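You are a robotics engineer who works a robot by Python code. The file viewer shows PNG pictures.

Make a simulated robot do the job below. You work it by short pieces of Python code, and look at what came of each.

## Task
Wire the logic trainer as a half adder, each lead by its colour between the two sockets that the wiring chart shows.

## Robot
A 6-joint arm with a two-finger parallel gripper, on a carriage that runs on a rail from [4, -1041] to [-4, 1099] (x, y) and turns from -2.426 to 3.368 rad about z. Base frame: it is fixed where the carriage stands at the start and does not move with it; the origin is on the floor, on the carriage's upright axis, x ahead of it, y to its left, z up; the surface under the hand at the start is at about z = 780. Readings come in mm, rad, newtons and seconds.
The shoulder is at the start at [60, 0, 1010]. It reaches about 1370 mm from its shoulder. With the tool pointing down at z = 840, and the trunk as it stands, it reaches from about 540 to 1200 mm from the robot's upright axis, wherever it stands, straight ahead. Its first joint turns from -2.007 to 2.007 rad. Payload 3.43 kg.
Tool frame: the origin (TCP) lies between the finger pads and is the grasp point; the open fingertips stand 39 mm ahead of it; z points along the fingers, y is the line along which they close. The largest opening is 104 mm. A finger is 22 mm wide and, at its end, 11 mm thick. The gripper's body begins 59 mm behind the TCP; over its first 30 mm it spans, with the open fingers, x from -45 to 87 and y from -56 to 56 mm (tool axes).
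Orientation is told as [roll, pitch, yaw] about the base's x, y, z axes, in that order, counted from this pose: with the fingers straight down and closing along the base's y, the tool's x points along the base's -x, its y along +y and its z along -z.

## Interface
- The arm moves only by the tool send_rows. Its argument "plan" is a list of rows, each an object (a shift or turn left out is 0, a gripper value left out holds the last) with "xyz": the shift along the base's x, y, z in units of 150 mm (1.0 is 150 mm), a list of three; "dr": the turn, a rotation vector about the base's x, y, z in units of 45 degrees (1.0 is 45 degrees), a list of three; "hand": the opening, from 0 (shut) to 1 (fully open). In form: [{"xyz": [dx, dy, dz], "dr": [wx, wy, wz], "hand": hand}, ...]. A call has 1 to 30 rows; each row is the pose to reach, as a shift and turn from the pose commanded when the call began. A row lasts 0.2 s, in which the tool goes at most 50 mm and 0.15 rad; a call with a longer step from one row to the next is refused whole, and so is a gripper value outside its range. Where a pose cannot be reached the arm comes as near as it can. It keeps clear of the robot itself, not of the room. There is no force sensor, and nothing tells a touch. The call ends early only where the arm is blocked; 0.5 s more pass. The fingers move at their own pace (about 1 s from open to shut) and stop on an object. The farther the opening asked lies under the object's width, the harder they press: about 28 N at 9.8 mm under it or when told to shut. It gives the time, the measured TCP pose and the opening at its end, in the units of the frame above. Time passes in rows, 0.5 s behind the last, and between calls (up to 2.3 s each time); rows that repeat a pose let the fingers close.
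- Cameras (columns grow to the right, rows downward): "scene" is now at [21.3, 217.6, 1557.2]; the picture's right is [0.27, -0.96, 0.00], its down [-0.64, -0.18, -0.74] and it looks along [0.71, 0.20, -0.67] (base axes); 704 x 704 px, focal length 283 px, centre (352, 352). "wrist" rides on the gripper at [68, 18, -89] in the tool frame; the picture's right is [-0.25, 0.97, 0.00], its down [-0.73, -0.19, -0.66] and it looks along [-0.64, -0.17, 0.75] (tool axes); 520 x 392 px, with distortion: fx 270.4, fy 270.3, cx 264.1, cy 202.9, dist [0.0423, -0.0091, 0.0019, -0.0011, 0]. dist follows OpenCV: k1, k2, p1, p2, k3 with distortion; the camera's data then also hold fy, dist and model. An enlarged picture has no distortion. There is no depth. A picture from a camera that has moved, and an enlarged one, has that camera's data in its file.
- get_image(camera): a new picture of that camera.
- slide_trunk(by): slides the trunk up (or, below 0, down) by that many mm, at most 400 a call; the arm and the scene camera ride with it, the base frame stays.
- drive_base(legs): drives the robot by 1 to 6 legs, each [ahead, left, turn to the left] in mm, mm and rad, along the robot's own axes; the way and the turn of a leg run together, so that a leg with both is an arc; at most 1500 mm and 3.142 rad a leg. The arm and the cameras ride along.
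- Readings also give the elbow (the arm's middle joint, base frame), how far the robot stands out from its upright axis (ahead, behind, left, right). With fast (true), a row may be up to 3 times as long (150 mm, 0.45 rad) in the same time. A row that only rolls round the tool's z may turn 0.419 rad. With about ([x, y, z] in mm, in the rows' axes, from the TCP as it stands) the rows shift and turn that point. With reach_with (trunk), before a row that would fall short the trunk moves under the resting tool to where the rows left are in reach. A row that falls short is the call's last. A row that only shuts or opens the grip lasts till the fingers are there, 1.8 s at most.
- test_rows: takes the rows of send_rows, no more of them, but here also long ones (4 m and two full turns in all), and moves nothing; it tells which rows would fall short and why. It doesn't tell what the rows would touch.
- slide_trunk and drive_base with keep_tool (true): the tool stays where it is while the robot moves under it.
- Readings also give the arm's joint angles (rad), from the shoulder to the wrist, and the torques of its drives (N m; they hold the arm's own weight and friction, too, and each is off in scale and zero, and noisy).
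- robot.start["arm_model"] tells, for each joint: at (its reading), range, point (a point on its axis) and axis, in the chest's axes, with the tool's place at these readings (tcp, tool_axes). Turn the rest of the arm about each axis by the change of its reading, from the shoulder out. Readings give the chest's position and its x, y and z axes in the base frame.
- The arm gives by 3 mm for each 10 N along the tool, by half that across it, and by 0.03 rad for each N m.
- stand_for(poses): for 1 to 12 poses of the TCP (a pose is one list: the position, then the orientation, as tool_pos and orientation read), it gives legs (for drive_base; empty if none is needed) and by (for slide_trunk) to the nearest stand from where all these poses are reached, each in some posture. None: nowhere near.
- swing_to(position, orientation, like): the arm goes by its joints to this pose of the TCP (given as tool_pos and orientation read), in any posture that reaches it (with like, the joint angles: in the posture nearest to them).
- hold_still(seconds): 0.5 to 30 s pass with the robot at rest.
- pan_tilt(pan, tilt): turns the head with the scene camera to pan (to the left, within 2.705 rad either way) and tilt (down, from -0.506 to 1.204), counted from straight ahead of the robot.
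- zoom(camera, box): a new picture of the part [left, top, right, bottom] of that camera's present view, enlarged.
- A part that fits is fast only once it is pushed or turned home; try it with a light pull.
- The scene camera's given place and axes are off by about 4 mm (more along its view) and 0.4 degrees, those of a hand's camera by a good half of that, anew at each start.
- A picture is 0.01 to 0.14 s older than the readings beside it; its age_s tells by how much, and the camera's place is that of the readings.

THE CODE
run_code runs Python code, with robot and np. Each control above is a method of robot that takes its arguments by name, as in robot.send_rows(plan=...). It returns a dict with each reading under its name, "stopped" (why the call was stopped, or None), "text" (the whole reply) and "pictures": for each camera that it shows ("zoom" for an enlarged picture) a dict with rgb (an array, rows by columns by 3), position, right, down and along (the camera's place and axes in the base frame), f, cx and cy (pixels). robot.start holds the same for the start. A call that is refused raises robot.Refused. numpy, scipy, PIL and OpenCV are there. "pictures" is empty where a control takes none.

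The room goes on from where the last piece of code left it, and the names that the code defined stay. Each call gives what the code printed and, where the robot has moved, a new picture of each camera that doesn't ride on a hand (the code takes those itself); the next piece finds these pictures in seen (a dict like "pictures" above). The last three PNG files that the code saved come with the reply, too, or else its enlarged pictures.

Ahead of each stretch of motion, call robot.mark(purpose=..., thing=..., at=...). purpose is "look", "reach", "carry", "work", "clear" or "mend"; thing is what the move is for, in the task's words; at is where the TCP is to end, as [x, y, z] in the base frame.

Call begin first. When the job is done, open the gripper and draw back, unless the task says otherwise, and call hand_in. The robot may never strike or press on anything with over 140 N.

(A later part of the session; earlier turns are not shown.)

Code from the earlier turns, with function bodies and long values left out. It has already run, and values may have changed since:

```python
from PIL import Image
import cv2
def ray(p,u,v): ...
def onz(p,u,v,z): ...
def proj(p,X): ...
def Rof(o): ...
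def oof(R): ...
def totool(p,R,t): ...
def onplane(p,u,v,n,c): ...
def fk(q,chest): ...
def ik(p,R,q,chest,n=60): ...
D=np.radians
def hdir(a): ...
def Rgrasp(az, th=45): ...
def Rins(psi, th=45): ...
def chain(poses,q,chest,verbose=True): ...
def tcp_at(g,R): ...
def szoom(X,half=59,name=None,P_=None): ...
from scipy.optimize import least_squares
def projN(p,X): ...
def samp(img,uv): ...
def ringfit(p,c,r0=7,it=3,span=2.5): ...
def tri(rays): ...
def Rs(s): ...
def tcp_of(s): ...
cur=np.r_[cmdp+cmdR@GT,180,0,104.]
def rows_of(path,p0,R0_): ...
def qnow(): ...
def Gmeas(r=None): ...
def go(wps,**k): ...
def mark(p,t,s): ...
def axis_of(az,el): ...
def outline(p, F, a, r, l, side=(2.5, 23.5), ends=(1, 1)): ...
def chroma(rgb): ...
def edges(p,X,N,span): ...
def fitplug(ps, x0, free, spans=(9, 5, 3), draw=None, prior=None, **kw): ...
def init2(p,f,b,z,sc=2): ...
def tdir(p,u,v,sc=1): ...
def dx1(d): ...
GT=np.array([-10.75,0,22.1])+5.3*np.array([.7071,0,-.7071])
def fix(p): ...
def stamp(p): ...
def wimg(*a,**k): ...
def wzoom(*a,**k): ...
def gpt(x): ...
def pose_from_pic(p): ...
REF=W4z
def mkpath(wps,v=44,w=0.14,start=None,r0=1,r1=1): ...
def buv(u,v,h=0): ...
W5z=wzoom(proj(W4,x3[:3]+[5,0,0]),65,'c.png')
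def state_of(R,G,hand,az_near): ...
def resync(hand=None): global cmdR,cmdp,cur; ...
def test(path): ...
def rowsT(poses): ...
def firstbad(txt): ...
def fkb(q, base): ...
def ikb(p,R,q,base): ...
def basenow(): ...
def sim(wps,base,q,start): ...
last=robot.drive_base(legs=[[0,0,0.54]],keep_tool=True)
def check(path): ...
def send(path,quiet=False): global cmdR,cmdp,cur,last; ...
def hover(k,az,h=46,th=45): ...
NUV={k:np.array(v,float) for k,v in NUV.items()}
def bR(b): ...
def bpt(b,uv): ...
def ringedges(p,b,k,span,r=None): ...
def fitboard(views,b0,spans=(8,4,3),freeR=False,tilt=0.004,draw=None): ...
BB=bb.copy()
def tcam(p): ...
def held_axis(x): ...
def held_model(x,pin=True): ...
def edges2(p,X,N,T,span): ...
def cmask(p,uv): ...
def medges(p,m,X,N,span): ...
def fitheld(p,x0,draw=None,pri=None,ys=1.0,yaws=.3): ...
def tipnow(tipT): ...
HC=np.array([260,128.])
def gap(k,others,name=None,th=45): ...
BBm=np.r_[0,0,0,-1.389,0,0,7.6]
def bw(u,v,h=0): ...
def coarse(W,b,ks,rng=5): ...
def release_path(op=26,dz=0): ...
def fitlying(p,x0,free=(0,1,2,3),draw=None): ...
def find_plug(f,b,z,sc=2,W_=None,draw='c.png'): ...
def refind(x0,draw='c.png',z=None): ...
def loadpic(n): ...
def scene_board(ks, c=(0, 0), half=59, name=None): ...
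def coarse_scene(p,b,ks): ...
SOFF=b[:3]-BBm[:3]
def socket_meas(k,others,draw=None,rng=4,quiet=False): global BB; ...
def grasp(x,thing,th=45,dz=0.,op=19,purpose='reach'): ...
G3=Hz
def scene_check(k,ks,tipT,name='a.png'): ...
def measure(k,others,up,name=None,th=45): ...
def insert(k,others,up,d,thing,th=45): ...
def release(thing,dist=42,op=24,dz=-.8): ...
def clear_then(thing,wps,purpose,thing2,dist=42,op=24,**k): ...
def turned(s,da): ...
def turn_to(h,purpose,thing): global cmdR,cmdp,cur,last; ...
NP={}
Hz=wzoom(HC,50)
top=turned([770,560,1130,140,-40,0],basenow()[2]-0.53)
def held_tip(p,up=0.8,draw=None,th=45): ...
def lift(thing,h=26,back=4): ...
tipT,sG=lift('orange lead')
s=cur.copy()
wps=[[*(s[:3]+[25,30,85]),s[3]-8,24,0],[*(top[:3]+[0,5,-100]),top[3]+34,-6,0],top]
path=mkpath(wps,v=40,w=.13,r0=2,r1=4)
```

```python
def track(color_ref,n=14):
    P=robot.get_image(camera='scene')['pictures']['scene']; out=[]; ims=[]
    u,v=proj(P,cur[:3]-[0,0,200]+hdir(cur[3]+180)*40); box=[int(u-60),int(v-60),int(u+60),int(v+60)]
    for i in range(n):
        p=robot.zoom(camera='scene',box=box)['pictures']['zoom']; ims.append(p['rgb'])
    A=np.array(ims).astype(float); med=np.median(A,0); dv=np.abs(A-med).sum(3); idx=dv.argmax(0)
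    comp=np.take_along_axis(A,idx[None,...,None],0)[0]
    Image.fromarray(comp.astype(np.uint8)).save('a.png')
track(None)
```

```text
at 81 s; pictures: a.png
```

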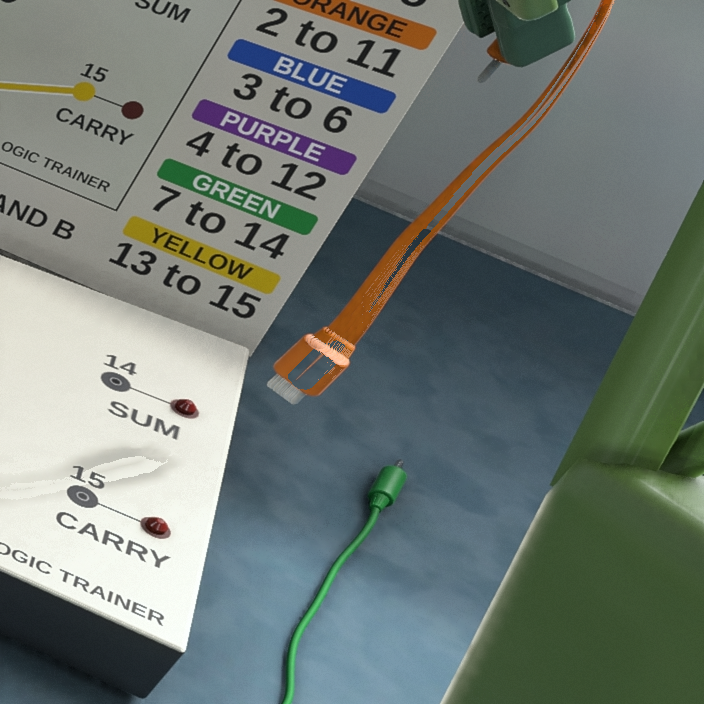

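```python
def lay(k,az,lane,thing,sG):
    u,v=NUV[k]
    wps=[[*bw(125,lane-6,290),az+16,-44,0],[*bw(76,lane,254),az+7,-45,0],[*bw((u+76)/2-20,(v+lane)/2,135),az,-45,0],[*bw(u,v,sG+14+4.5),az,-45,0]]
    path=mkpath(wps,v=34,r0=4,r1=4); print(check(path))
    mark('carry',thing,wps[-1]); send(path)
lay(2,100,22,'orange lead',sG)
d,sG=measure(2,[1,3,6,8,9,5],.8,'b.png'); W=wimg('a.png'); szoom(bw(0,0,20),66,'c.png');
```

```text
{'n': 18, 'margin': array([1.75, 0.72, 0.53, 1.72, 0.79, 0.43]), 'q1': (np.float64(-0.21), np.float64(0.16)), 'q6': np.float64(0.69), 'step': array([0.04, 0.05, 0.06, 0.07, 0.12, 0.07])}
t 84.8 rows 18 G [749.73 868.92 868.97] err [ 1.77 -0.15  0.22] rot [-5.39 -1.68  5.97] open 12.0 tq [-4.98, -76.35, -0.98, -11.98, -0.04, 0.75, -0.19]
socket 2 [747.51 870.74 829.42] dev [ 1.32  1.53 -0.66] tilt [-0.56 -4.94] r 7.61 {2: (47, 0.4), 1: (33, 0.32), 3: (47, 0.2), 6: (29, 0.1), 8: (5, 0.07), 9: (48, 0.11), 5: (1, 1.37)}
  held: s 20.11 y 0.01 yaw 0.32 tip y 0.09 {0: (12, -0.05), 2: (8, -0.07), 3: (8, 0.06), 4: (8, -0.02)}
  lateral [-0.45  1.06] depth in -5.22
at 85 s; pictures: scene, b.png, a.png, c.png
```

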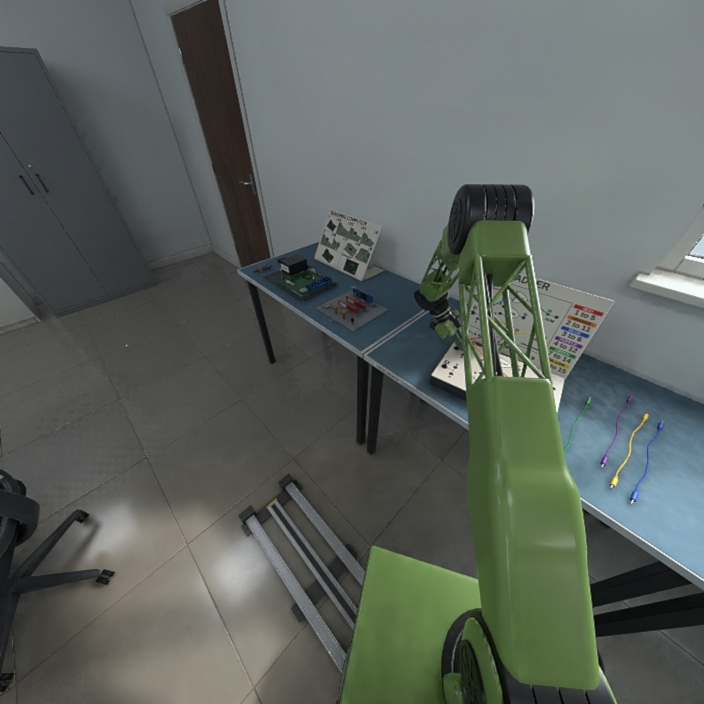

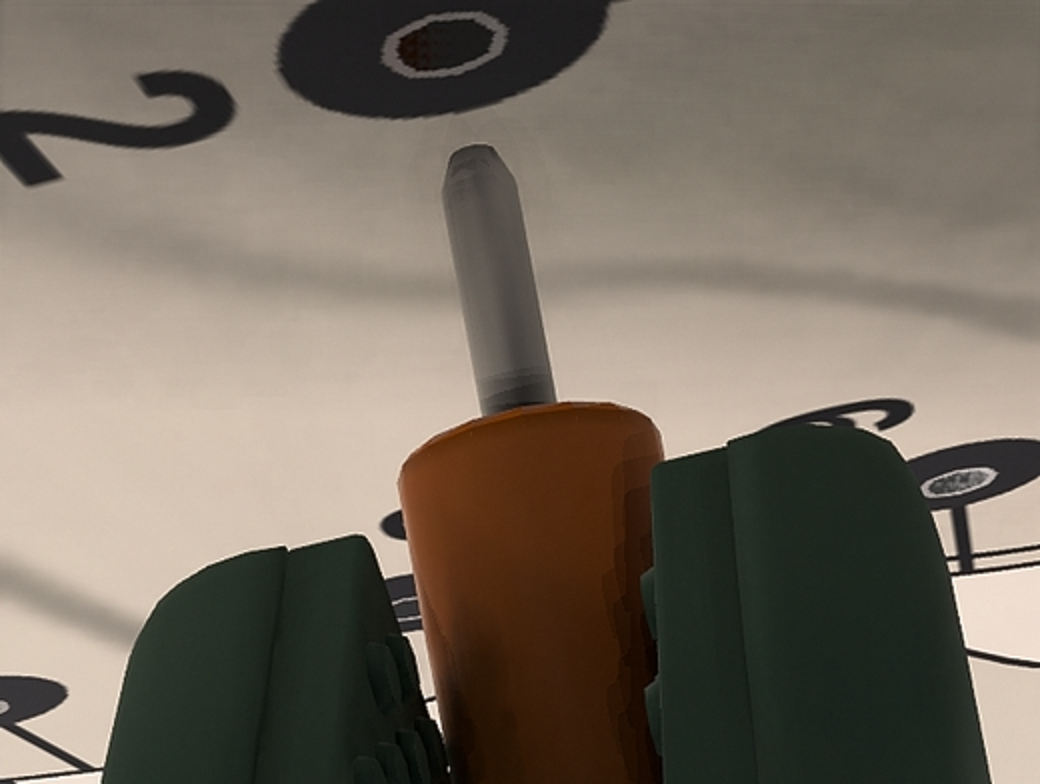

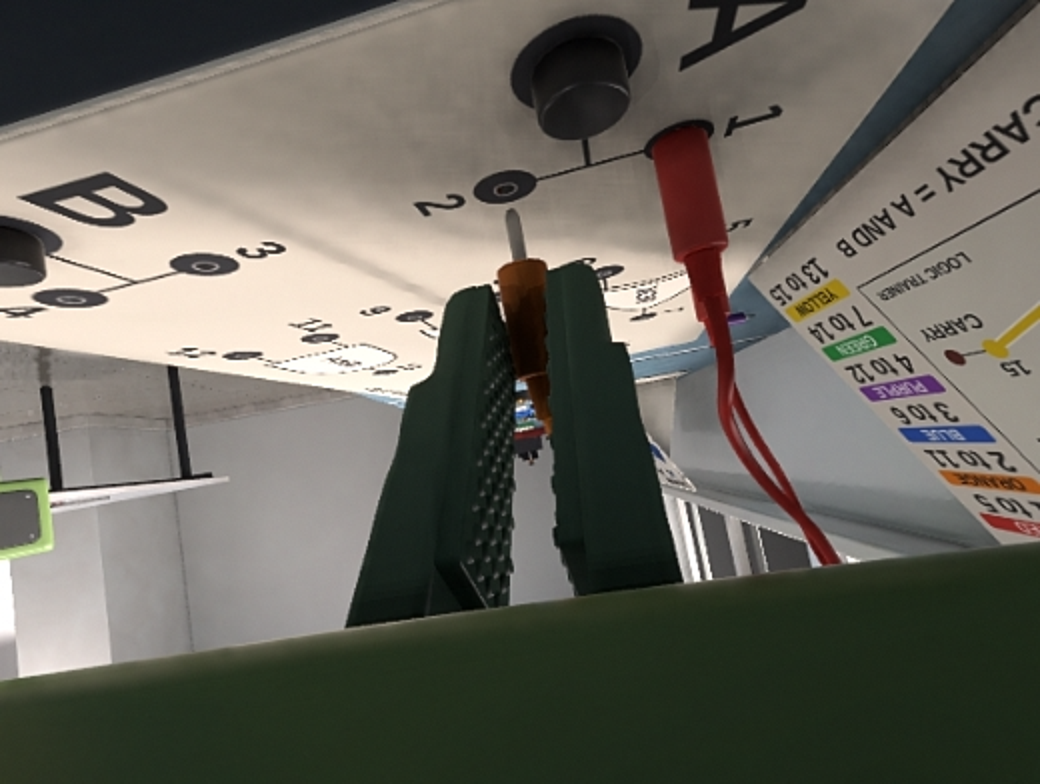

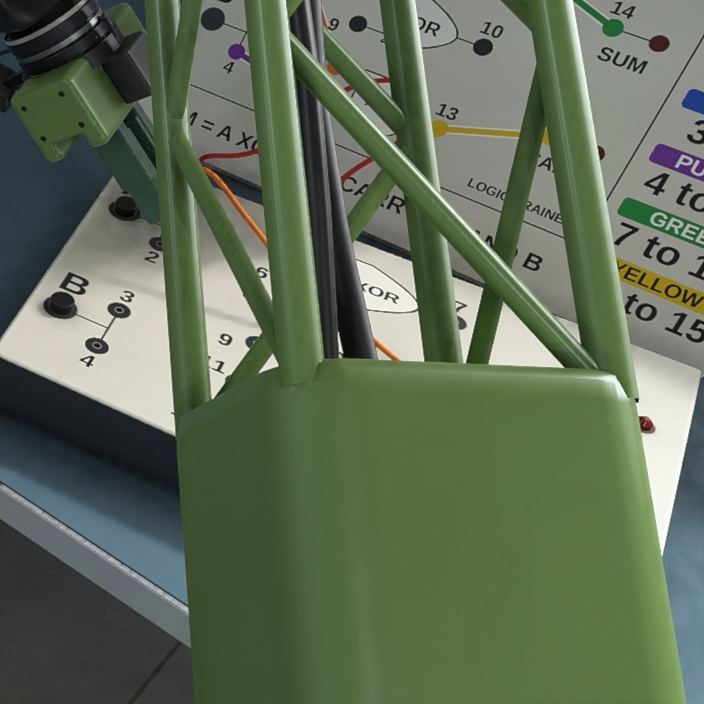

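```python
top_c=onz(W,582/2,105/2,BB[2]+10); print('button top guess',(top_c-BB[:3])@bR(BB), 'base',(onz(W,577/2,60/2,BB[2])-BB[:3])@bR(BB))
def insert(k,others,up,d,thing,th=45):
    t1=cur.copy(); t1[:2]+=d[:2]; t1[2]+=min(0,d[2]+2.2); t2=t1.copy(); t2[2]=cur[2]+d[2]-.5; t3=t2.copy(); t3[2]-=3.0
    tf=t3.copy(); tf[2]-=10.5
    mark('work',thing,tf); send([t1,t2,t3])
    d,s=measure(k,others,up,'a.png',th)
    assert d[2]>2.0 and np.linalg.norm(d[:2])<1.3,'not in'
    push(k,others,up,d,thing,th)
def push(k,others,up,d,thing,th=45):
    t=cur.copy(); t[:2]+=d[:2]*.5; t[2]-=13.75-d[2]+3.4
    go([t],v=4.5,r0=0,r1=1)
    d,s=measure(k,others,up,'a.png',th)
    assert d[2]>13.3,'not home'
    t=cur.copy(); t[2]+=4.6; send([t])
    d,s=measure(k,others,up,'b.png',th)
    assert d[2]>13.3,'came out'
insert(2,[1,3,4,9,11],.8,d,'orange lead')
```

```text
button top guess [-174.13   57.76    9.98] base [-170.17   58.45   -0.03]
t 86.4 rows 3 G [747.4  868.51 860.69] err [-0.11 -1.62  0.66] rot [-6.87  0.91  5.14] open 12.0 tq [-6.04, -75.63, -0.96, -12.36, 0.18, 0.29, 0.0]
socket 2 [747.31 871.84 829.24] dev [-0.76  1.16 -0.41] tilt [ 1.63 -3.26] r 7.60 {2: (44, 0.27), 1: (33, 0.41), 3: (48, 0.21), 4: (47, 0.14), 9: (48, 0.13), 11: (47, 0.11)}
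  held: s 20.08 y 0.01 yaw 0.30 tip y 0.09 {0: (12, -0.02), 2: (8, -0.07), 3: (8, 0.06), 4: (7, 0.07)}
  lateral [-0.11  1.15] depth in 3.29
t 87.5 rows 4 G [747.76 868.18 850.18] err [ 0.31 -2.52  4.  ] rot [-11.05  -4.12   6.4 ] open 12.0 tq [-8.09, -68.78, 0.34, -10.81, 1.6, -0.61, -0.04]
socket 2 [747.43 872.25 826.11] dev [-0.22  0.65 -0.19] tilt [ 1.46 -2.85] r 7.61 {2: (32, 0.19), 1: (34, 0.3), 3: (48, 0.14), 4: (36, 0.12), 9: (35, 0.09), 11: (47, 0.08)}
  held: s 20.09 y 0.13 yaw 0.72 tip y 0.31 {0: (12, -0.01), 2: (8, -0.2)}
  lateral [-0.32  1.08] depth in 14.03
t 88.0 rows 1 G [747.85 868.02 850.29] err [ 0.4  -2.68 -0.49] rot [-6.25 -2.55  6.68] open 12.0 tq [-5.85, -81.17, -0.74, -12.32, 0.18, 1.53, 0.07]
socket 2 [747.39 872.37 830.79] dev [-0.17  0.62  0.01] tilt [ 0.94 -3.38] r 7.60 {2: (32, 0.24), 1: (34, 0.33), 3: (48, 0.14), 4: (37, 0.07), 9: (34, 0.09), 11: (47, 0.07)}
  held: s 20.10 y 0.11 yaw 0.53 tip y 0.24 {0: (12, -0.09), 2: (8, -0.13)}
  lateral [-0.24  1.06] depth in 14.12
at 88 s; pictures: scene, a.png, b.png
```

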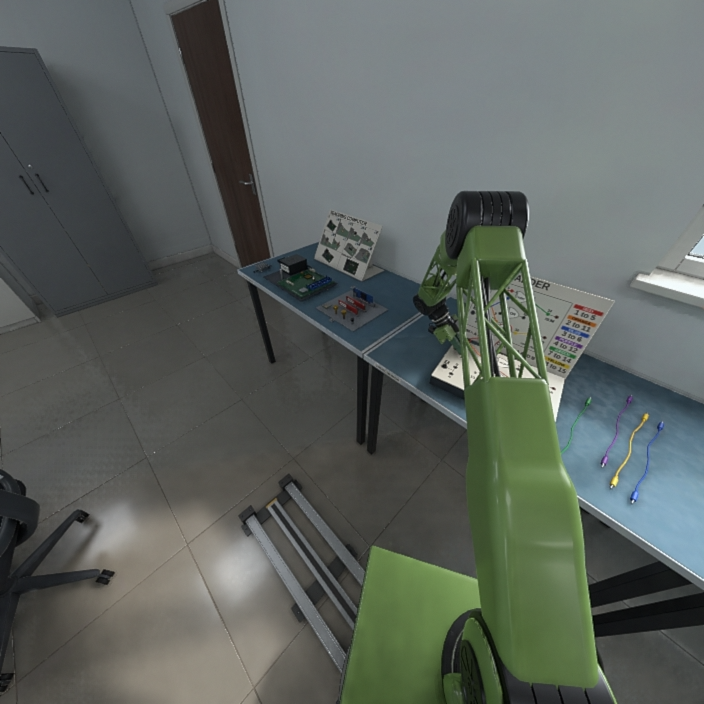

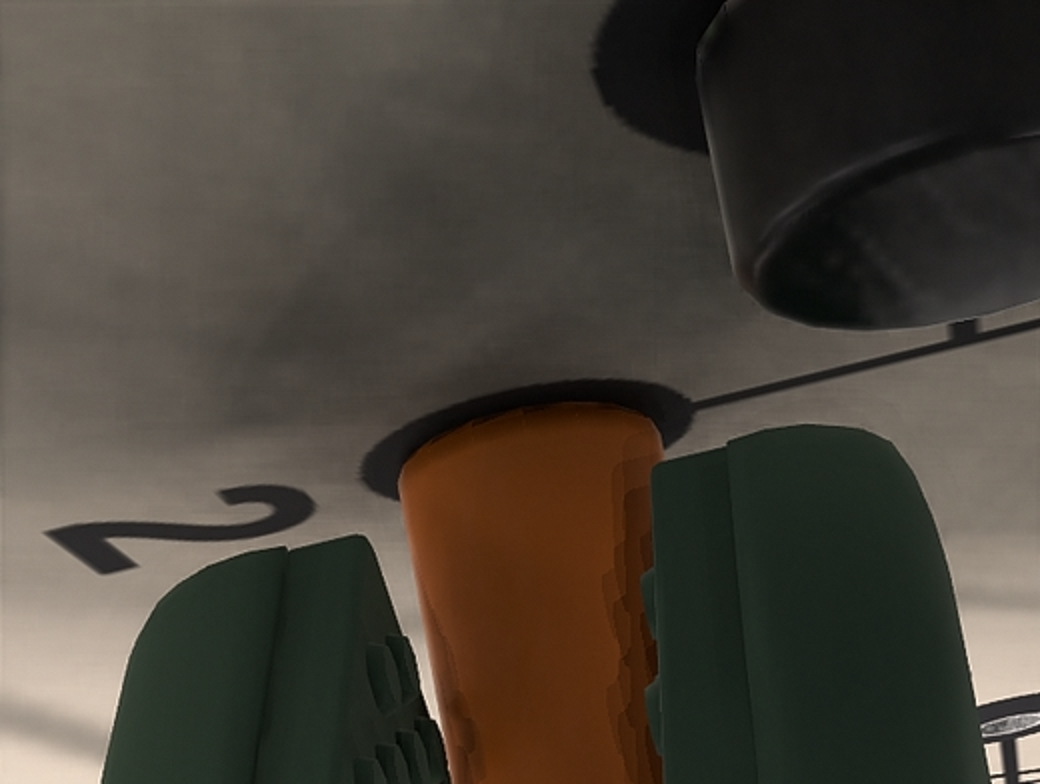

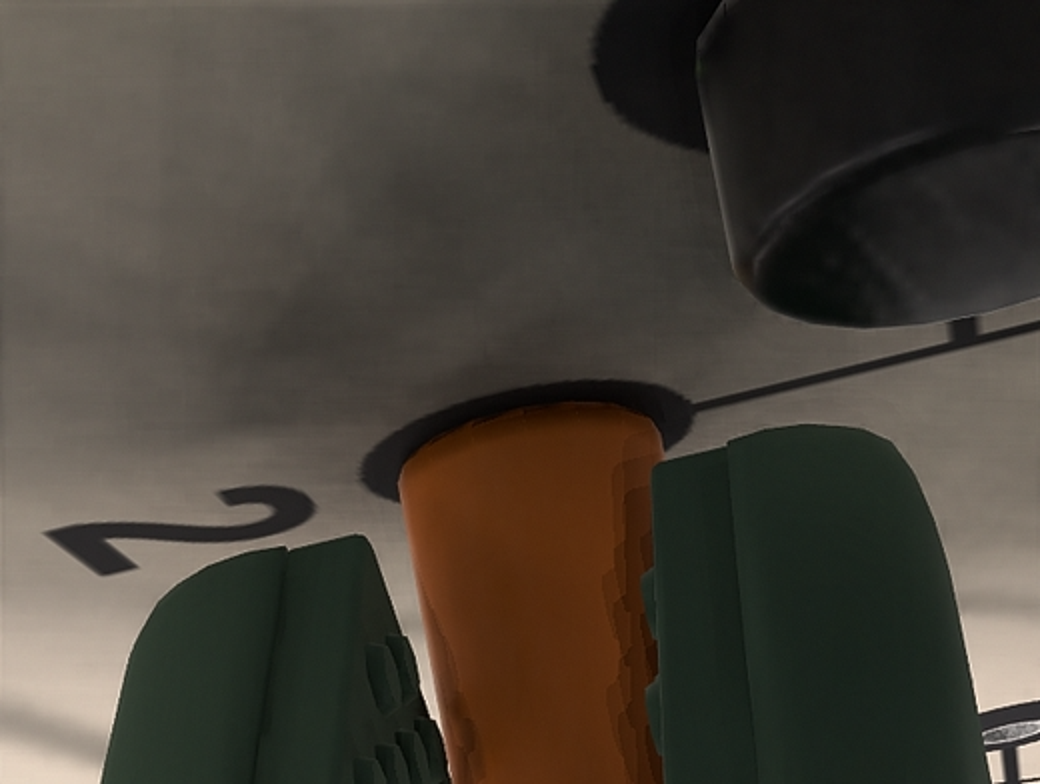

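```python
def pre_turn(x,h,z=950,be=18):
    s=turned([*gpt(x)[:2],z,x[3],be,26],basenow()[2]-h); s[:2]+=hdir(s[3]+180)[:2]*25; return s
x=NP['blue']; pt_=pre_turn(x,0.15); print(pt_)
clear_then('orange lead',[[*bw(-135,10,130),122,-28,26],[*bw(0,-50,140),165,0,26],pt_],'clear','')
q,b,info=scene_board([3,4,9,11,12,13,15,14,7],(10,0),66,'a.png')
turn_to(0.15,'reach','blue lead')
tgt=[*(gpt(x)+[0,0,25]),x[3],45,26]
path=mkpath([[*(gpt(x)+[5,0,70]),x[3],42,26],tgt],r0=1,r1=2); print(check(path)); mark('reach','blue lead',tgt); send(path)
x=refind(x); szoom(bw(10,0,20),62,'b.png');
```

```text
[648.66 553.21 950.   200.62  18.    26.  ]
{'n': 20, 'margin': array([1.65, 0.88, 0.49, 2.17, 0.74, 0.41]), 'q1': (np.float64(-0.24), np.float64(0.31)), 'q6': np.float64(0.52), 'step': array([0.05, 0.07, 0.07, 0.14, 0.11, 0.28])}
t 92.7 rows 20 G [649.59 551.56 950.79] err [ 0.93 -1.65  0.79] rot [ 5.39 -3.48  2.81] open 25.6 tq [-3.89, -55.39, -0.22, -10.29, 0.63, 0.52, -0.01]
t 94.4 base [  -1.8   399.8     0.15 1009.6 ] G [659.23 300.77 950.   178.84  18.    26.  ] err [ 1.7  -0.89  1.39] rot [ 4.63 -7.24  2.8 ] open 25.6
{'n': 6, 'margin': array([1.65, 0.93, 0.52, 2.76, 0.91, 2.92]), 'q1': (np.float64(0.29), np.float64(0.31)), 'q6': np.float64(0.86), 'step': array([0.01, 0.08, 0.04, 0.01, 0.11, 0.02])}
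t 96.0 rows 6 G [634.73 301.73 810.61] err [ 0.3  -1.48 -0.69] rot [ 7.67 -8.53 -6.29] open 25.6 tq [-4.46, -66.2, 1.2, -7.86, 0.62, 1.12, 0.01]
plug [613.58 306.93 784.66 177.03   0.     6.    26.  ] res 0.27 n 40 uv [ 393.58 -195.79  -45.64]
at 96 s; pictures: scene, a.png, c.png, b.png
```

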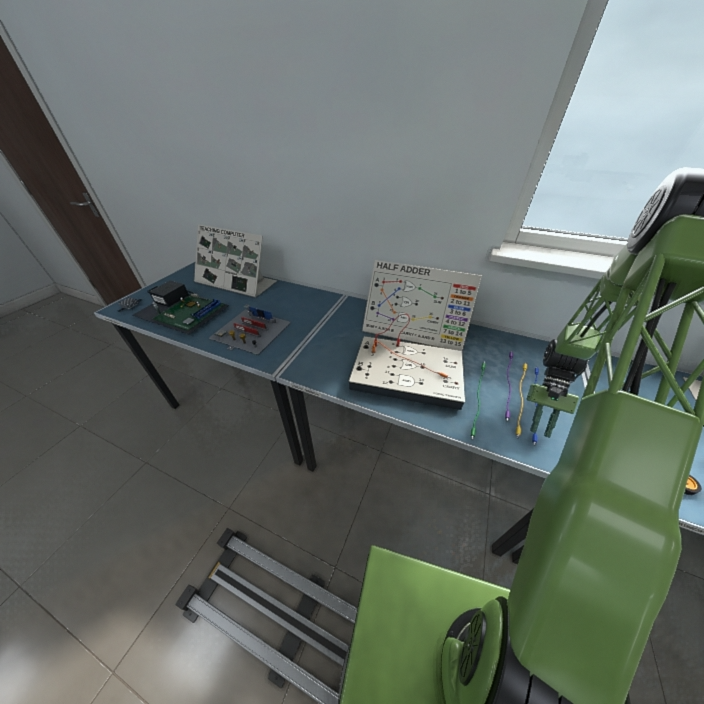

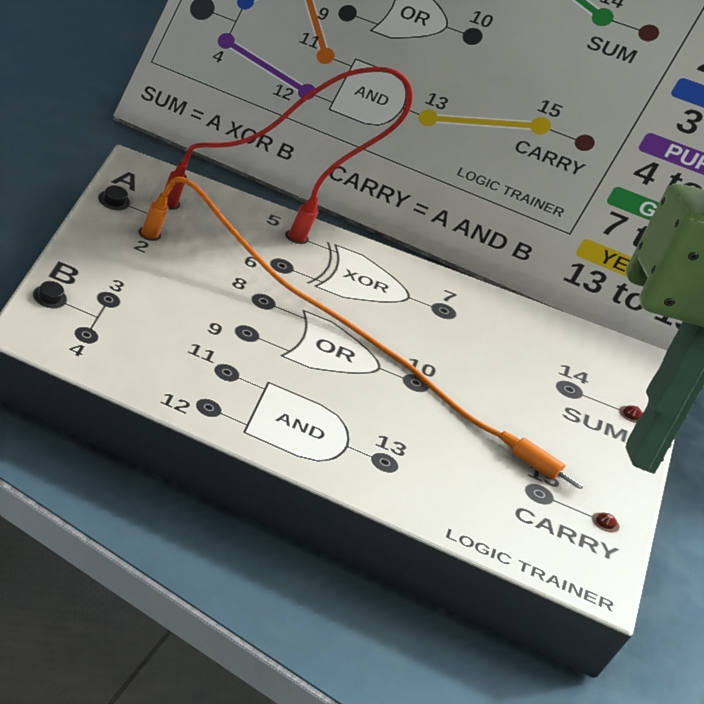

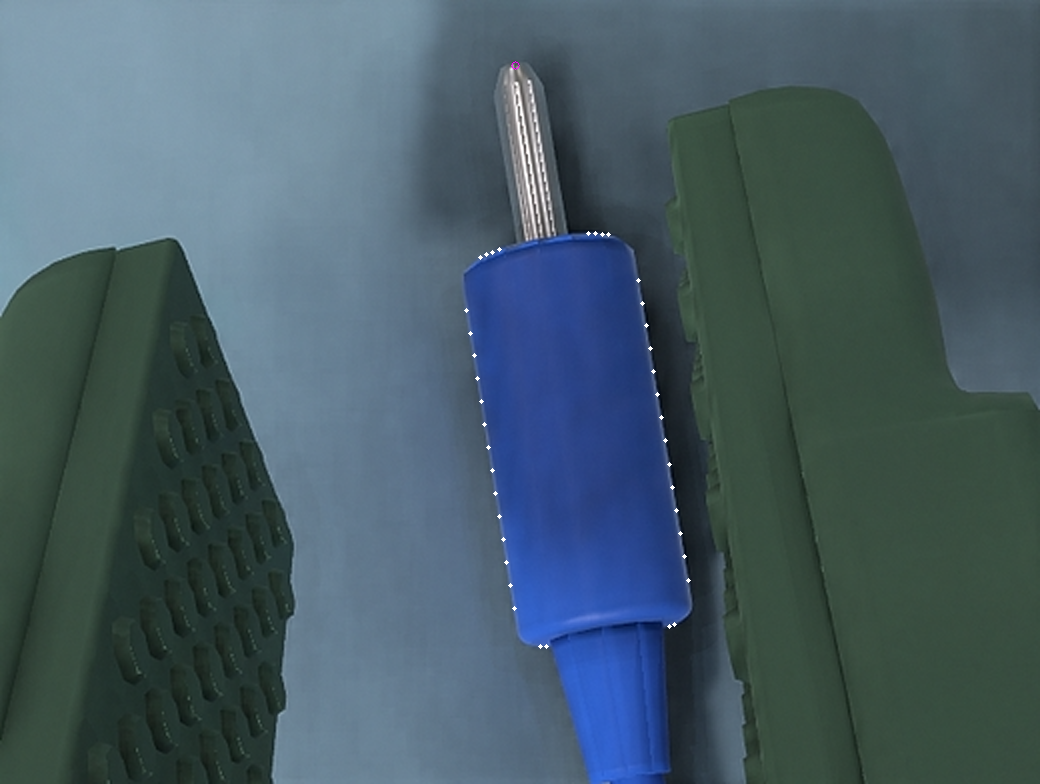

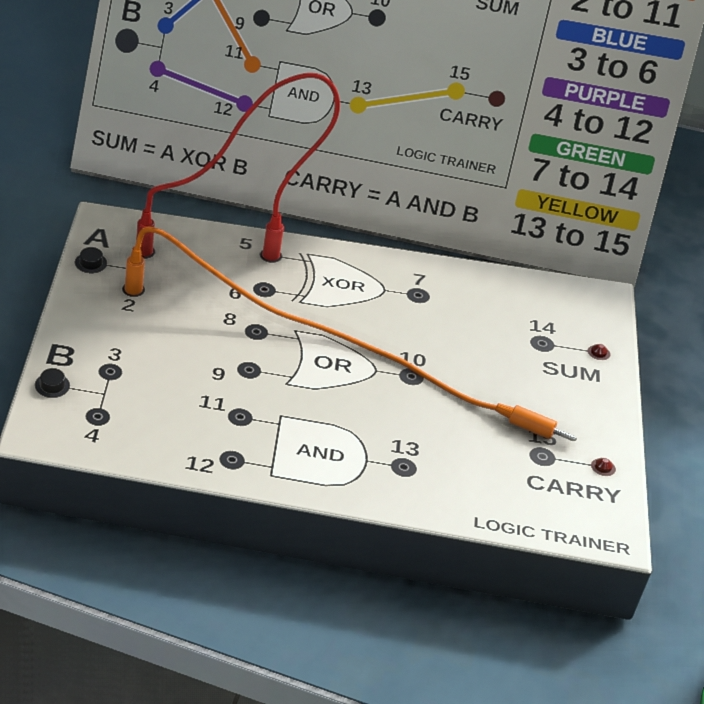

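```python
x=refind(x,z=785.7,draw=None)
GS=20.5
grasp(x,'blue lead',dz=-1.5); tipT,sG=lift('blue lead'); s=cur.copy()
top=turned([760,570,1130,145,-40,0],basenow()[2]-0.53); print(top)
wps=[[*(s[:3]+[40,0,85]),s[3]-6,24,0],[*(top[:3]+[-12,5,-100]),top[3]+28,-6,0],top]
path=mkpath(wps,v=40,w=.13,r0=2,r1=4); print(check(path))
mark('carry','blue lead',top); send(path)
turn_to(0.53,'carry','blue lead')
```

```text
plug [613.89 306.97 785.7  177.15   0.     6.    26.  ] res 0.07 n 40 uv [ 393.59 -195.49  -44.6 ]
t 97.8 rows 5 G [634.23 304.84 785.75] err [-0.13 -1.11  1.55] rot [ 0.58 -2.43 -3.98] open 12.1 tq [-5.76, -66.41, -0.23, -6.34, 0.76, 0.52, -0.07]
t 98.9 rows 3 G [638.05 305.15 811.04] err [-0.31 -0.61  0.84] rot [ 1.95 -3.5  -1.39] open 11.8 tq [-3.77, -68.04, -0.7, -7.68, 0.69, 0.95, -0.18]
  held: s 20.40 y 0.09 yaw 0.35 tip y 0.18 {0: (12, 0.01), 1: (1, 0.77), 2: (8, -0.12), 3: (8, 0.05), 4: (8, 0.01)}
[ 768.42  272.79 1130.    123.04  -40.      0.  ]
{'n': 17, 'margin': array([1.63, 0.69, 0.49, 1.66, 0.95, 1.01]), 'q1': (np.float64(0.16), np.float64(0.33)), 'q6': np.float64(0.42), 'step': array([0.03, 0.07, 0.02, 0.25, 0.08, 0.33])}
t 102.7 rows 17 G [ 768.23  271.3  1130.43] err [-0.19 -1.49  0.43] rot [-4.08 -2.66  3.15] open 12.0 tq [-6.34, -45.6, 0.53, -14.2, 0.14, 0.09, -0.07]
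t 104.2 base [  -1.9   400.      0.53 1009.6 ] G [ 759.64  571.92 1130.    145.12  -40.      0.  ] err [ 1.86 -1.78  1.83] rot [-4.66 -2.69 -0.1 ] open 12.0
at 104 s; pictures: scene, a.png
```

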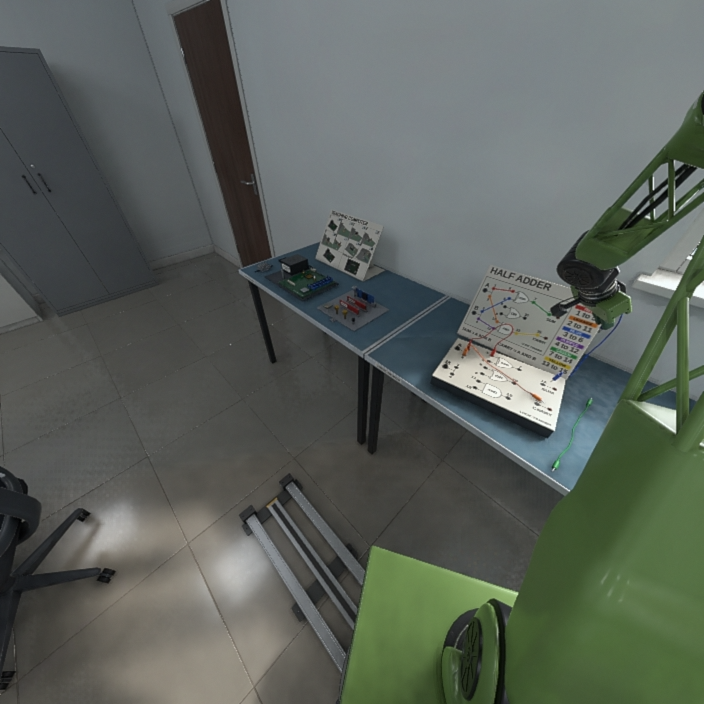

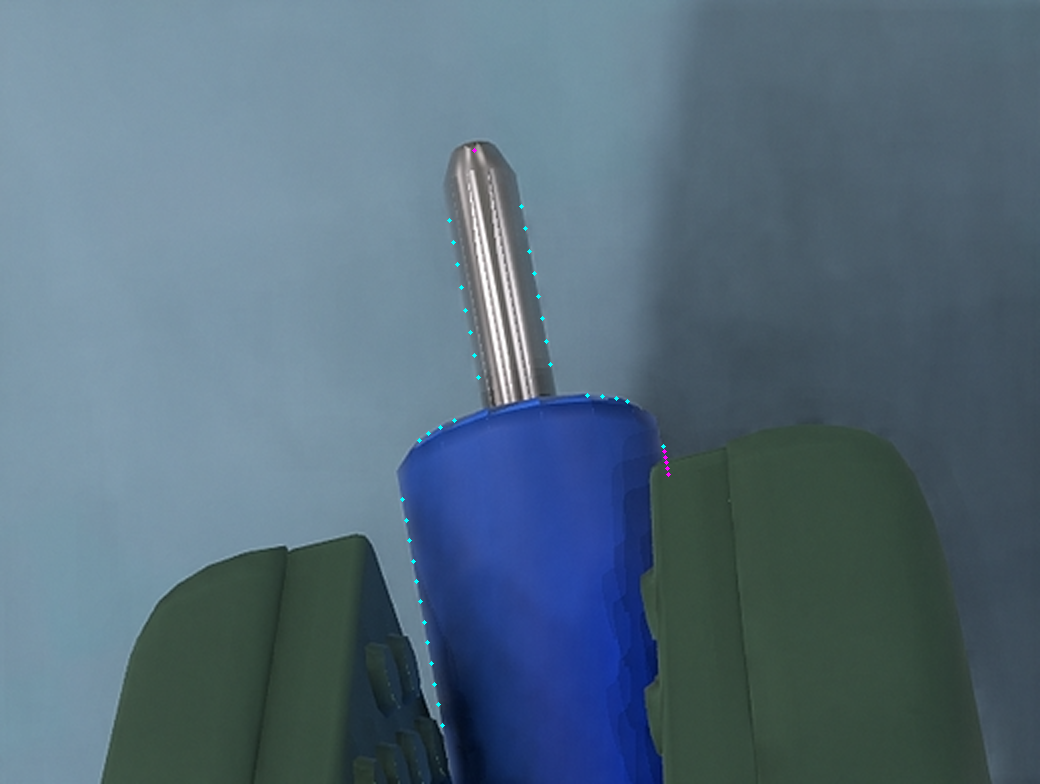

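```python
last_=robot.hold_still(seconds=2.0)
def lay2(k,az,land,thing,sG,first=None):
    u,v=NUV[k]; land=np.array(land,float); dr=(land-NUV[k])/np.linalg.norm(land-NUV[k]); g=land-dr*40
    mid=(g+NUV[k])/2-dr*20
    wps=[[*bw(*(g+dr*40+[5,-15]),290),az+10,-44,0],[*bw(*g,254),az+4,-45,0],[*bw(*mid,135),az,-45,0],[*bw(u,v,sG+14+4.5),az,-45,0]]
    path=mkpath(wps,v=34,r0=4,r1=4); print(check(path))
    mark('carry',thing,wps[-1]); send(path)
lay2(3,122,(118,58),'blue lead',sG)
d,sG=measure(3,[4,2,1,9,11,12],1.2,'b.png'); W=wimg('a.png'); szoom(bw(0,0,20),66,'c.png');
```

```text
{'n': 17, 'margin': array([1.67, 0.71, 0.5 , 1.67, 1.03, 0.36]), 'q1': (np.float64(-0.29), np.float64(0.15)), 'q6': np.float64(0.63), 'step': array([0.04, 0.04, 0.06, 0.04, 0.09, 0.07])}
t 112.8 rows 17 G [672.   852.68 871.6 ] err [ 2.72 -1.93  2.41] rot [-2.11  0.35 -0.12] open 12.0 tq [-7.48, -67.12, -0.36, -10.12, 0.28, 0.75, 0.1]
socket 3 [666.26 856.09 829.1 ] dev [-0.3  -0.45  1.21] tilt [ 2.34 -2.3 ] r 7.59 {3: (47, 0.33), 4: (47, 0.26), 2: (17, 0.2), 1: (14, 0.17), 9: (0, None), 11: (47, 0.09), 12: (47, 0.11)}
  held: s 20.23 y 0.37 yaw 0.33 tip y 0.45 {0: (12, 0.03), 2: (8, -0.02), 3: (1, -0.1)}
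  lateral [-2.75  0.3 ] depth in -5.86
at 113 s; pictures: scene, b.png, a.png, c.png
```

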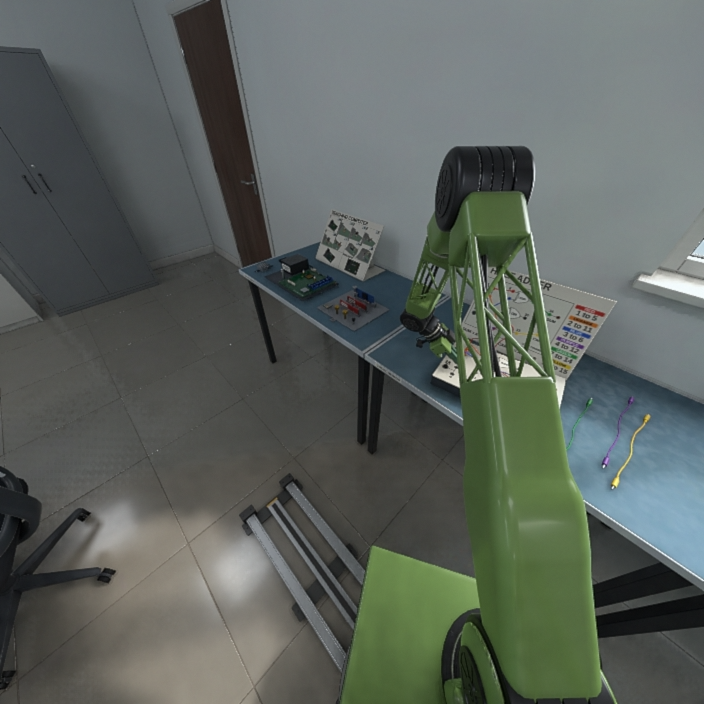

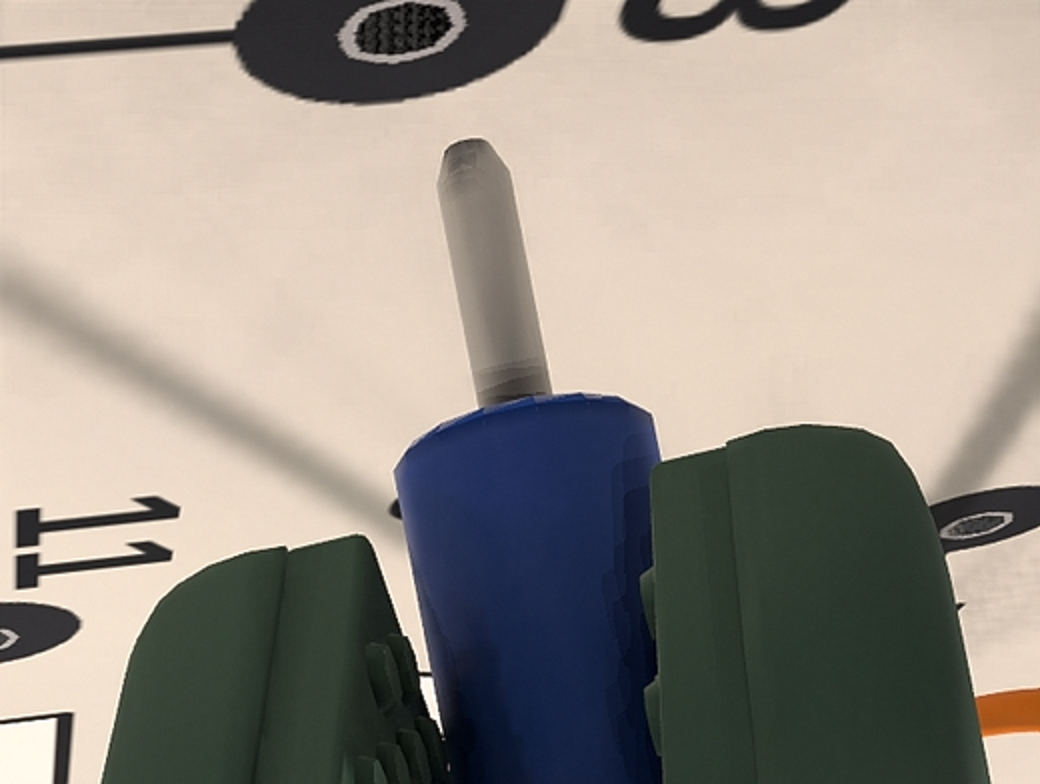

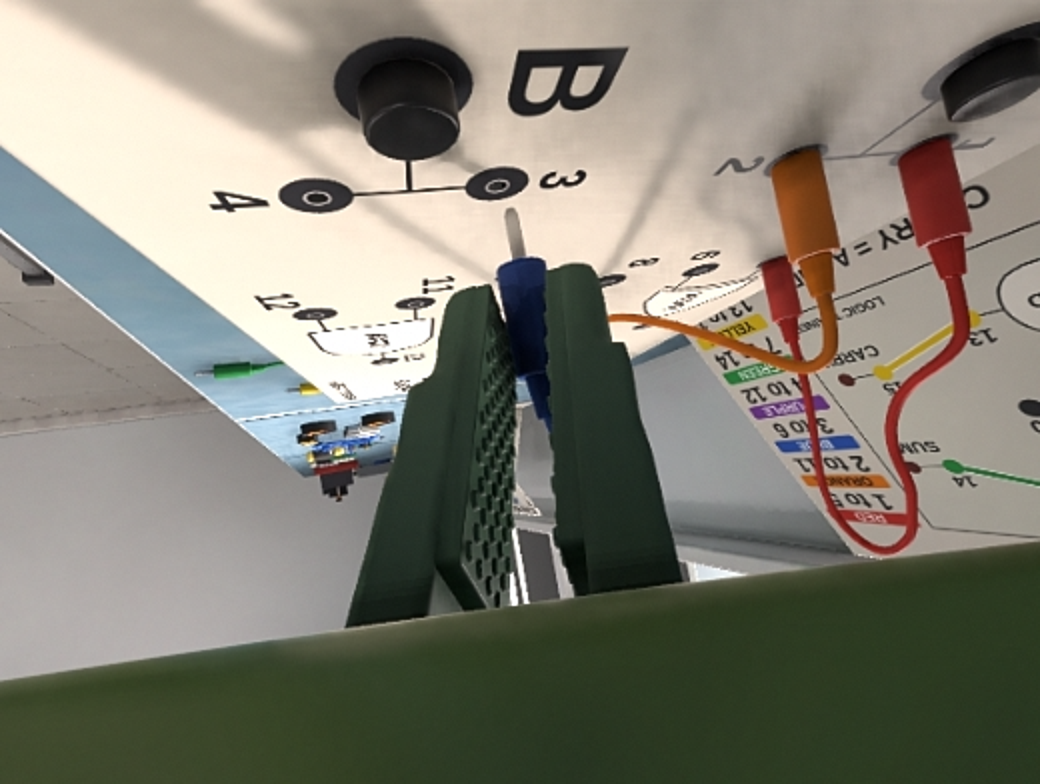

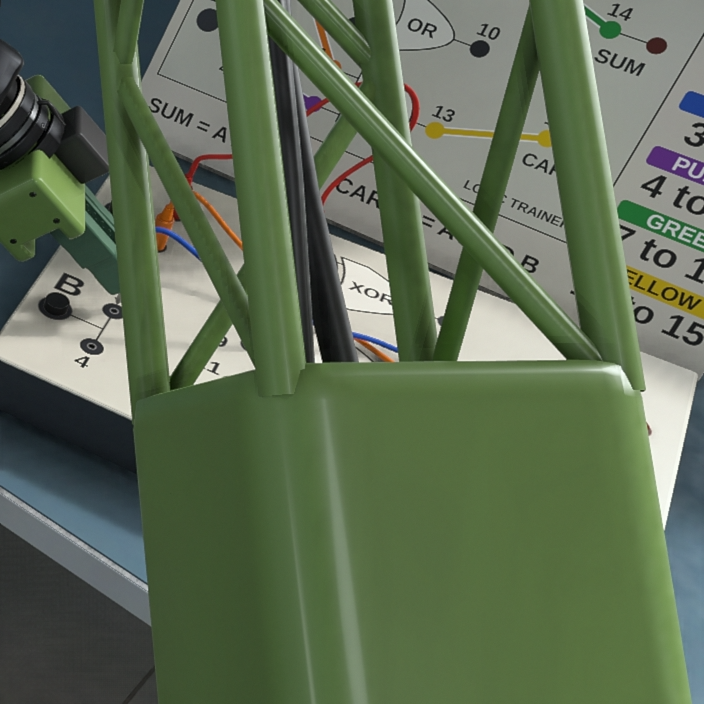

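```python
def held_tip(p,up=0.8,draw=None,th=45):
    p=tcam(p); a=np.array([np.cos(D(th)),0,np.sin(D(th))]); un=np.array([a[2],0,-a[0]]); k=p['f']/1600
    def full(z): return np.r_[GT+un*up+a*z[0]+[0,z[1],0],th,z[2],z[3],14.0]
    z=np.array([20.8,.1,0,1.78]); x=full(z)
    m=cmask(p,projN(p,[x[:3]-a*s+[0,yy,0] for s in (5,6,7) for yy in(-2,0,1)]))
    vf=projN(p,[[10.75,7,22.1]])[0][1]; f=p['rgb'].astype(float)
    for stage,sp in (('m',50*k),('s',0),('p',2.5),('p',2)):
        pin=stage!='m'
        if stage=='s':
            best=(-1,0)
            for yy in np.arange(-.7,.8,.06):
                for yw in np.arange(-1.5,1.6,.5):
                    zz=np.r_[z[0],yy,yw,1.78]; X,N,T=held_model(full(zz)); sel=(T==0)|(T==3)|(T==4); U=projN(p,X[sel]); V=projN(p,X[sel]+N[sel]*.1)
                    g=np.sqrt(sum((samp(f[...,c],V)-samp(f[...,c],2*U-V))**2 for c in range(3))); sc=np.sqrt(g).sum()
                    if sc>best[0]: best=(sc,zz)
            z=best[1]; continue
        X,N,T=held_model(full(z),pin)
        E,V,ok=medges(p,m,X,N,sp) if stage=='m' else edges(p,X,N,sp)
        ok&=~((T==1)&((projN(p,X)[:,1]>vf-5)|(stage=='m')))&(T!=5)
        if stage=='m': ok&=T==2
        def res(y): return np.r_[((projN(p,held_model(full(y),pin)[0])-E)*V).sum(1)[ok],(y[0]-20.8)/20,(y[1]-.1)/(.05 if stage=='m' else 1),y[2]/1.,(y[3]-1.78)/.1]
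        z=least_squares(res,z,loss='soft_l1',f_scale=.5).x
    x=full(z); r=((projN(p,held_model(x,pin)[0])-E)*V).sum(1)
    if draw:
        im=cv2.resize(p['rgb'],None,fx=2,fy=2,interpolation=cv2.INTER_CUBIC)
        for u,o_ in zip(projN(p,held_model(x,pin)[0]),ok): cv2.circle(im,(int(round(u[0]*2+.5)),int(round(u[1]*2+.5))),2,(0,255,255) if o_ else (255,0,255),-1)
        Image.fromarray(im).save(draw)
    tip=x[:3]+held_axis(x)*14
    print('  held: s %.2f y %.2f yaw %.2f tip y %.2f'%(z[0],z[1],z[2],tip[1]),{int(t):(int(((T==t)&ok).sum()),round(float(np.median(r[(T==t)&ok])),2)) for t in set(T) if ((T==t)&ok).any()})
    return tip,z[0]
X,W=socket_meas(3,[4,11,12,6,2]); tipT,sG=held_tip(wzoom(HC,50),.8,draw='b.png'); print(X-tipnow(tipT))
def scene_check2(k,ks,tipT,name='a.png'):
    P=robot.get_image(camera='scene')['pictures']['scene']; p=szoom(bw(*NUV[k])+SOFF,59,None,P)
    b=BBm.copy(); b[:3]+=SOFF; b[:3]+=coarse_scene(p,b,ks)
    # only slide the board in its plane
    for sp in (4,2.5):
        obs=[(j,*ringedges(p,b,j,sp,7.45)) for j in ks]
        def res(z):
            bb_=b.copy(); bb_[:2]=z; return np.concatenate([((projN(p,bpt(bb_,NUV[j]+7.45*n))-E)*V).sum(1)[ok] for j,n,E,V,ok in obs])
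        b[:2]=least_squares(res,b[:2],loss='cauchy',f_scale=.5).x
    S_=bpt(b,NUV[k])[0]; T=S_+tipnow(tipT)-bpt(BB,NUV[k])[0]
    u=proj(p,T); c=np.round(u).astype(int); h=30; sc=12
    im=cv2.resize(p['rgb'][c[1]-h:c[1]+h,c[0]-h:c[0]+h],None,fx=sc,fy=sc,interpolation=cv2.INTER_CUBIC)
    for P_,col in ((T,(0,255,255)),(T+[0,0,3],(0,255,255)),(T+[0,0,6],(0,255,255)),(T+hdir(cur[3])*2,(255,255,0)),(S_,(255,0,255))):
        v=(proj(p,P_)-c+h+.5)*sc; cv2.circle(im,(int(v[0]),int(v[1])),3,col,-1)
    Image.fromarray(im).save(name)
scene_check2(3,[3,4],tipT)
```

```text
socket 3 [666.23 856.05 829.08] dev [-0.33 -0.49  1.19] tilt [ 2.27 -2.69] r 7.59 {3: (47, 0.36), 4: (47, 0.38), 11: (47, 0.15), 12: (47, 0.09), 6: (47, 0.08), 2: (17, 0.21)}
  held: s 20.47 y -0.07 yaw -0.23 tip y -0.13 {0: (12, -0.05), 1: (1, 0.8), 2: (8, -0.15), 3: (8, 0.07), 4: (8, -0.04)}
[-2.5   0.9  -5.64]
at 113 s; pictures: b.png, a.png
```

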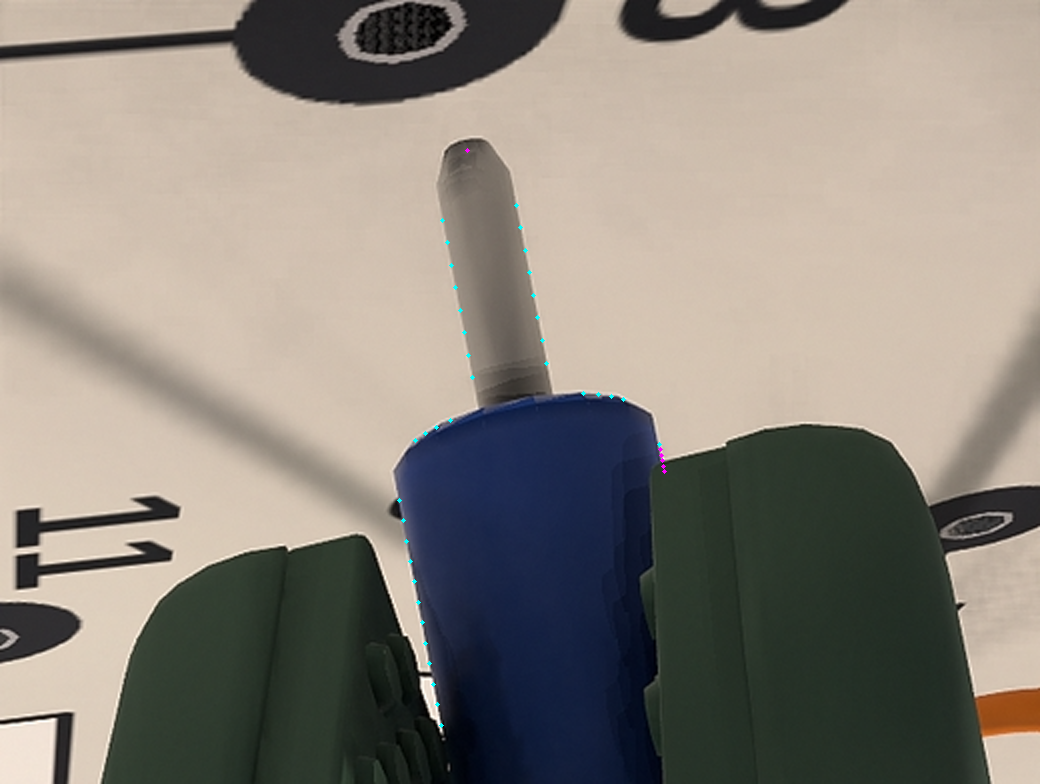

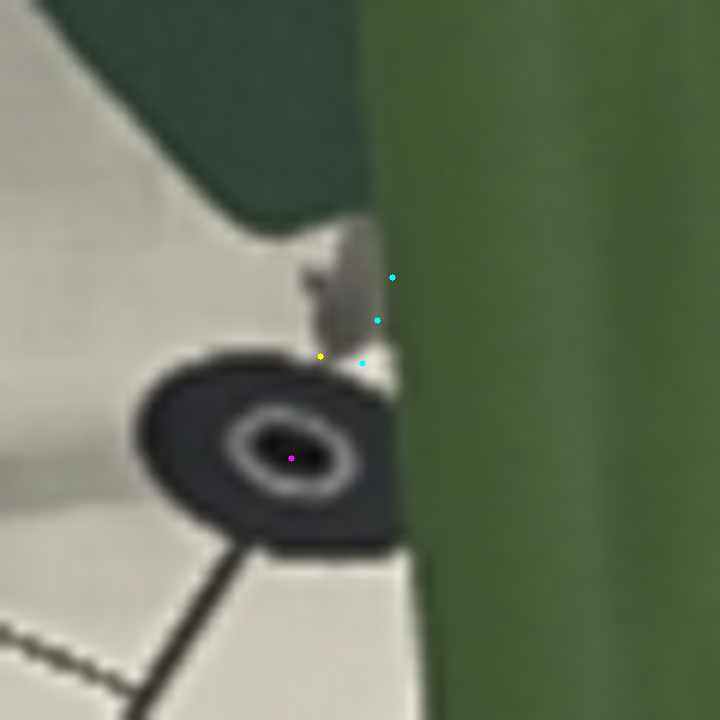

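```python
d,sG=measure(3,[4,11,12,6],1.7)
insert(3,[4,11,12,6],1.7,d,'blue lead')
```

```text
socket 3 [666.22 856.08 829.11] dev [-0.33 -0.45  1.22] tilt [ 2.48 -2.72] r 7.59 {3: (47, 0.36), 4: (47, 0.4), 11: (47, 0.11), 12: (47, 0.09), 6: (47, 0.08)}
  held: s 20.13 y 0.07 yaw -0.34 tip y -0.01 {0: (12, 0.11), 1: (1, 1.13), 2: (8, -0.12), 3: (8, 0.03), 4: (8, 0.04)}
  lateral [-2.13  0.12] depth in -5.95
t 114.0 rows 3 G [670.71 853.06 861.24] err [ 3.56 -1.66  1.49] rot [-3.06 -1.91 -0.71] open 12.0 tq [-5.79, -68.18, -0.18, -9.48, 0.71, 0.99, -0.22]
socket 3 [666.23 856.46 828.12] dev [ 0.51  0.2  -0.68] tilt [ 0.89 -1.74] r 7.59 {3: (45, 0.26), 4: (47, 0.33), 11: (39, 0.1), 12: (47, 0.1), 6: (47, 0.07)}
  held: s 20.13 y 0.09 yaw -0.30 tip y 0.02 {0: (12, 0.12), 1: (1, 1.18), 2: (8, -0.17), 3: (8, -0.04), 4: (8, 0.08)}
  lateral [-0.1  0.4] depth in 2.51
t 116.0 rows 4 G [669.39 853.53 851.52] err [ 2.29 -1.39  6.41] rot [-10.79  -8.4    1.71] open 12.0 tq [-5.78, -57.28, -1.06, -7.17, 1.08, -0.97, -0.25]
socket 3 [666.33 856.31 824.73] dev [-0.65  0.31  0.84] tilt [ 0.39 -4.36] r 7.60 {3: (34, 0.25), 4: (47, 0.22), 11: (29, 0.21), 12: (47, 0.07), 6: (48, 0.07)}
  held: s 20.16 y 0.11 yaw -0.12 tip y 0.08 {0: (12, 0.09), 1: (2, 0.84), 2: (8, -0.07)}
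  lateral [-0.22  0.28] depth in 13.80
t 116.4 rows 1 G [669.33 853.33 851.53] err [ 2.23 -1.59  1.82] rot [-6.93 -5.15 -1.  ] open 12.0 tq [-5.78, -68.28, -1.06, -7.96, 0.9, 1.36, 0.12]
socket 3 [666.27 856.43 829.35] dev [-0.78  0.24  0.87] tilt [ 2.77 -2.3 ] r 7.60 {3: (34, 0.3), 4: (47, 0.26), 11: (29, 0.11), 12: (47, 0.07), 6: (48, 0.07)}
  held: s 20.17 y 0.11 yaw -0.15 tip y 0.08 {0: (12, 0.09), 1: (2, 0.58), 2: (8, -0.1)}
  lateral [-0.17  0.27] depth in 13.83
at 116 s; pictures: scene, a.png, b.png
```

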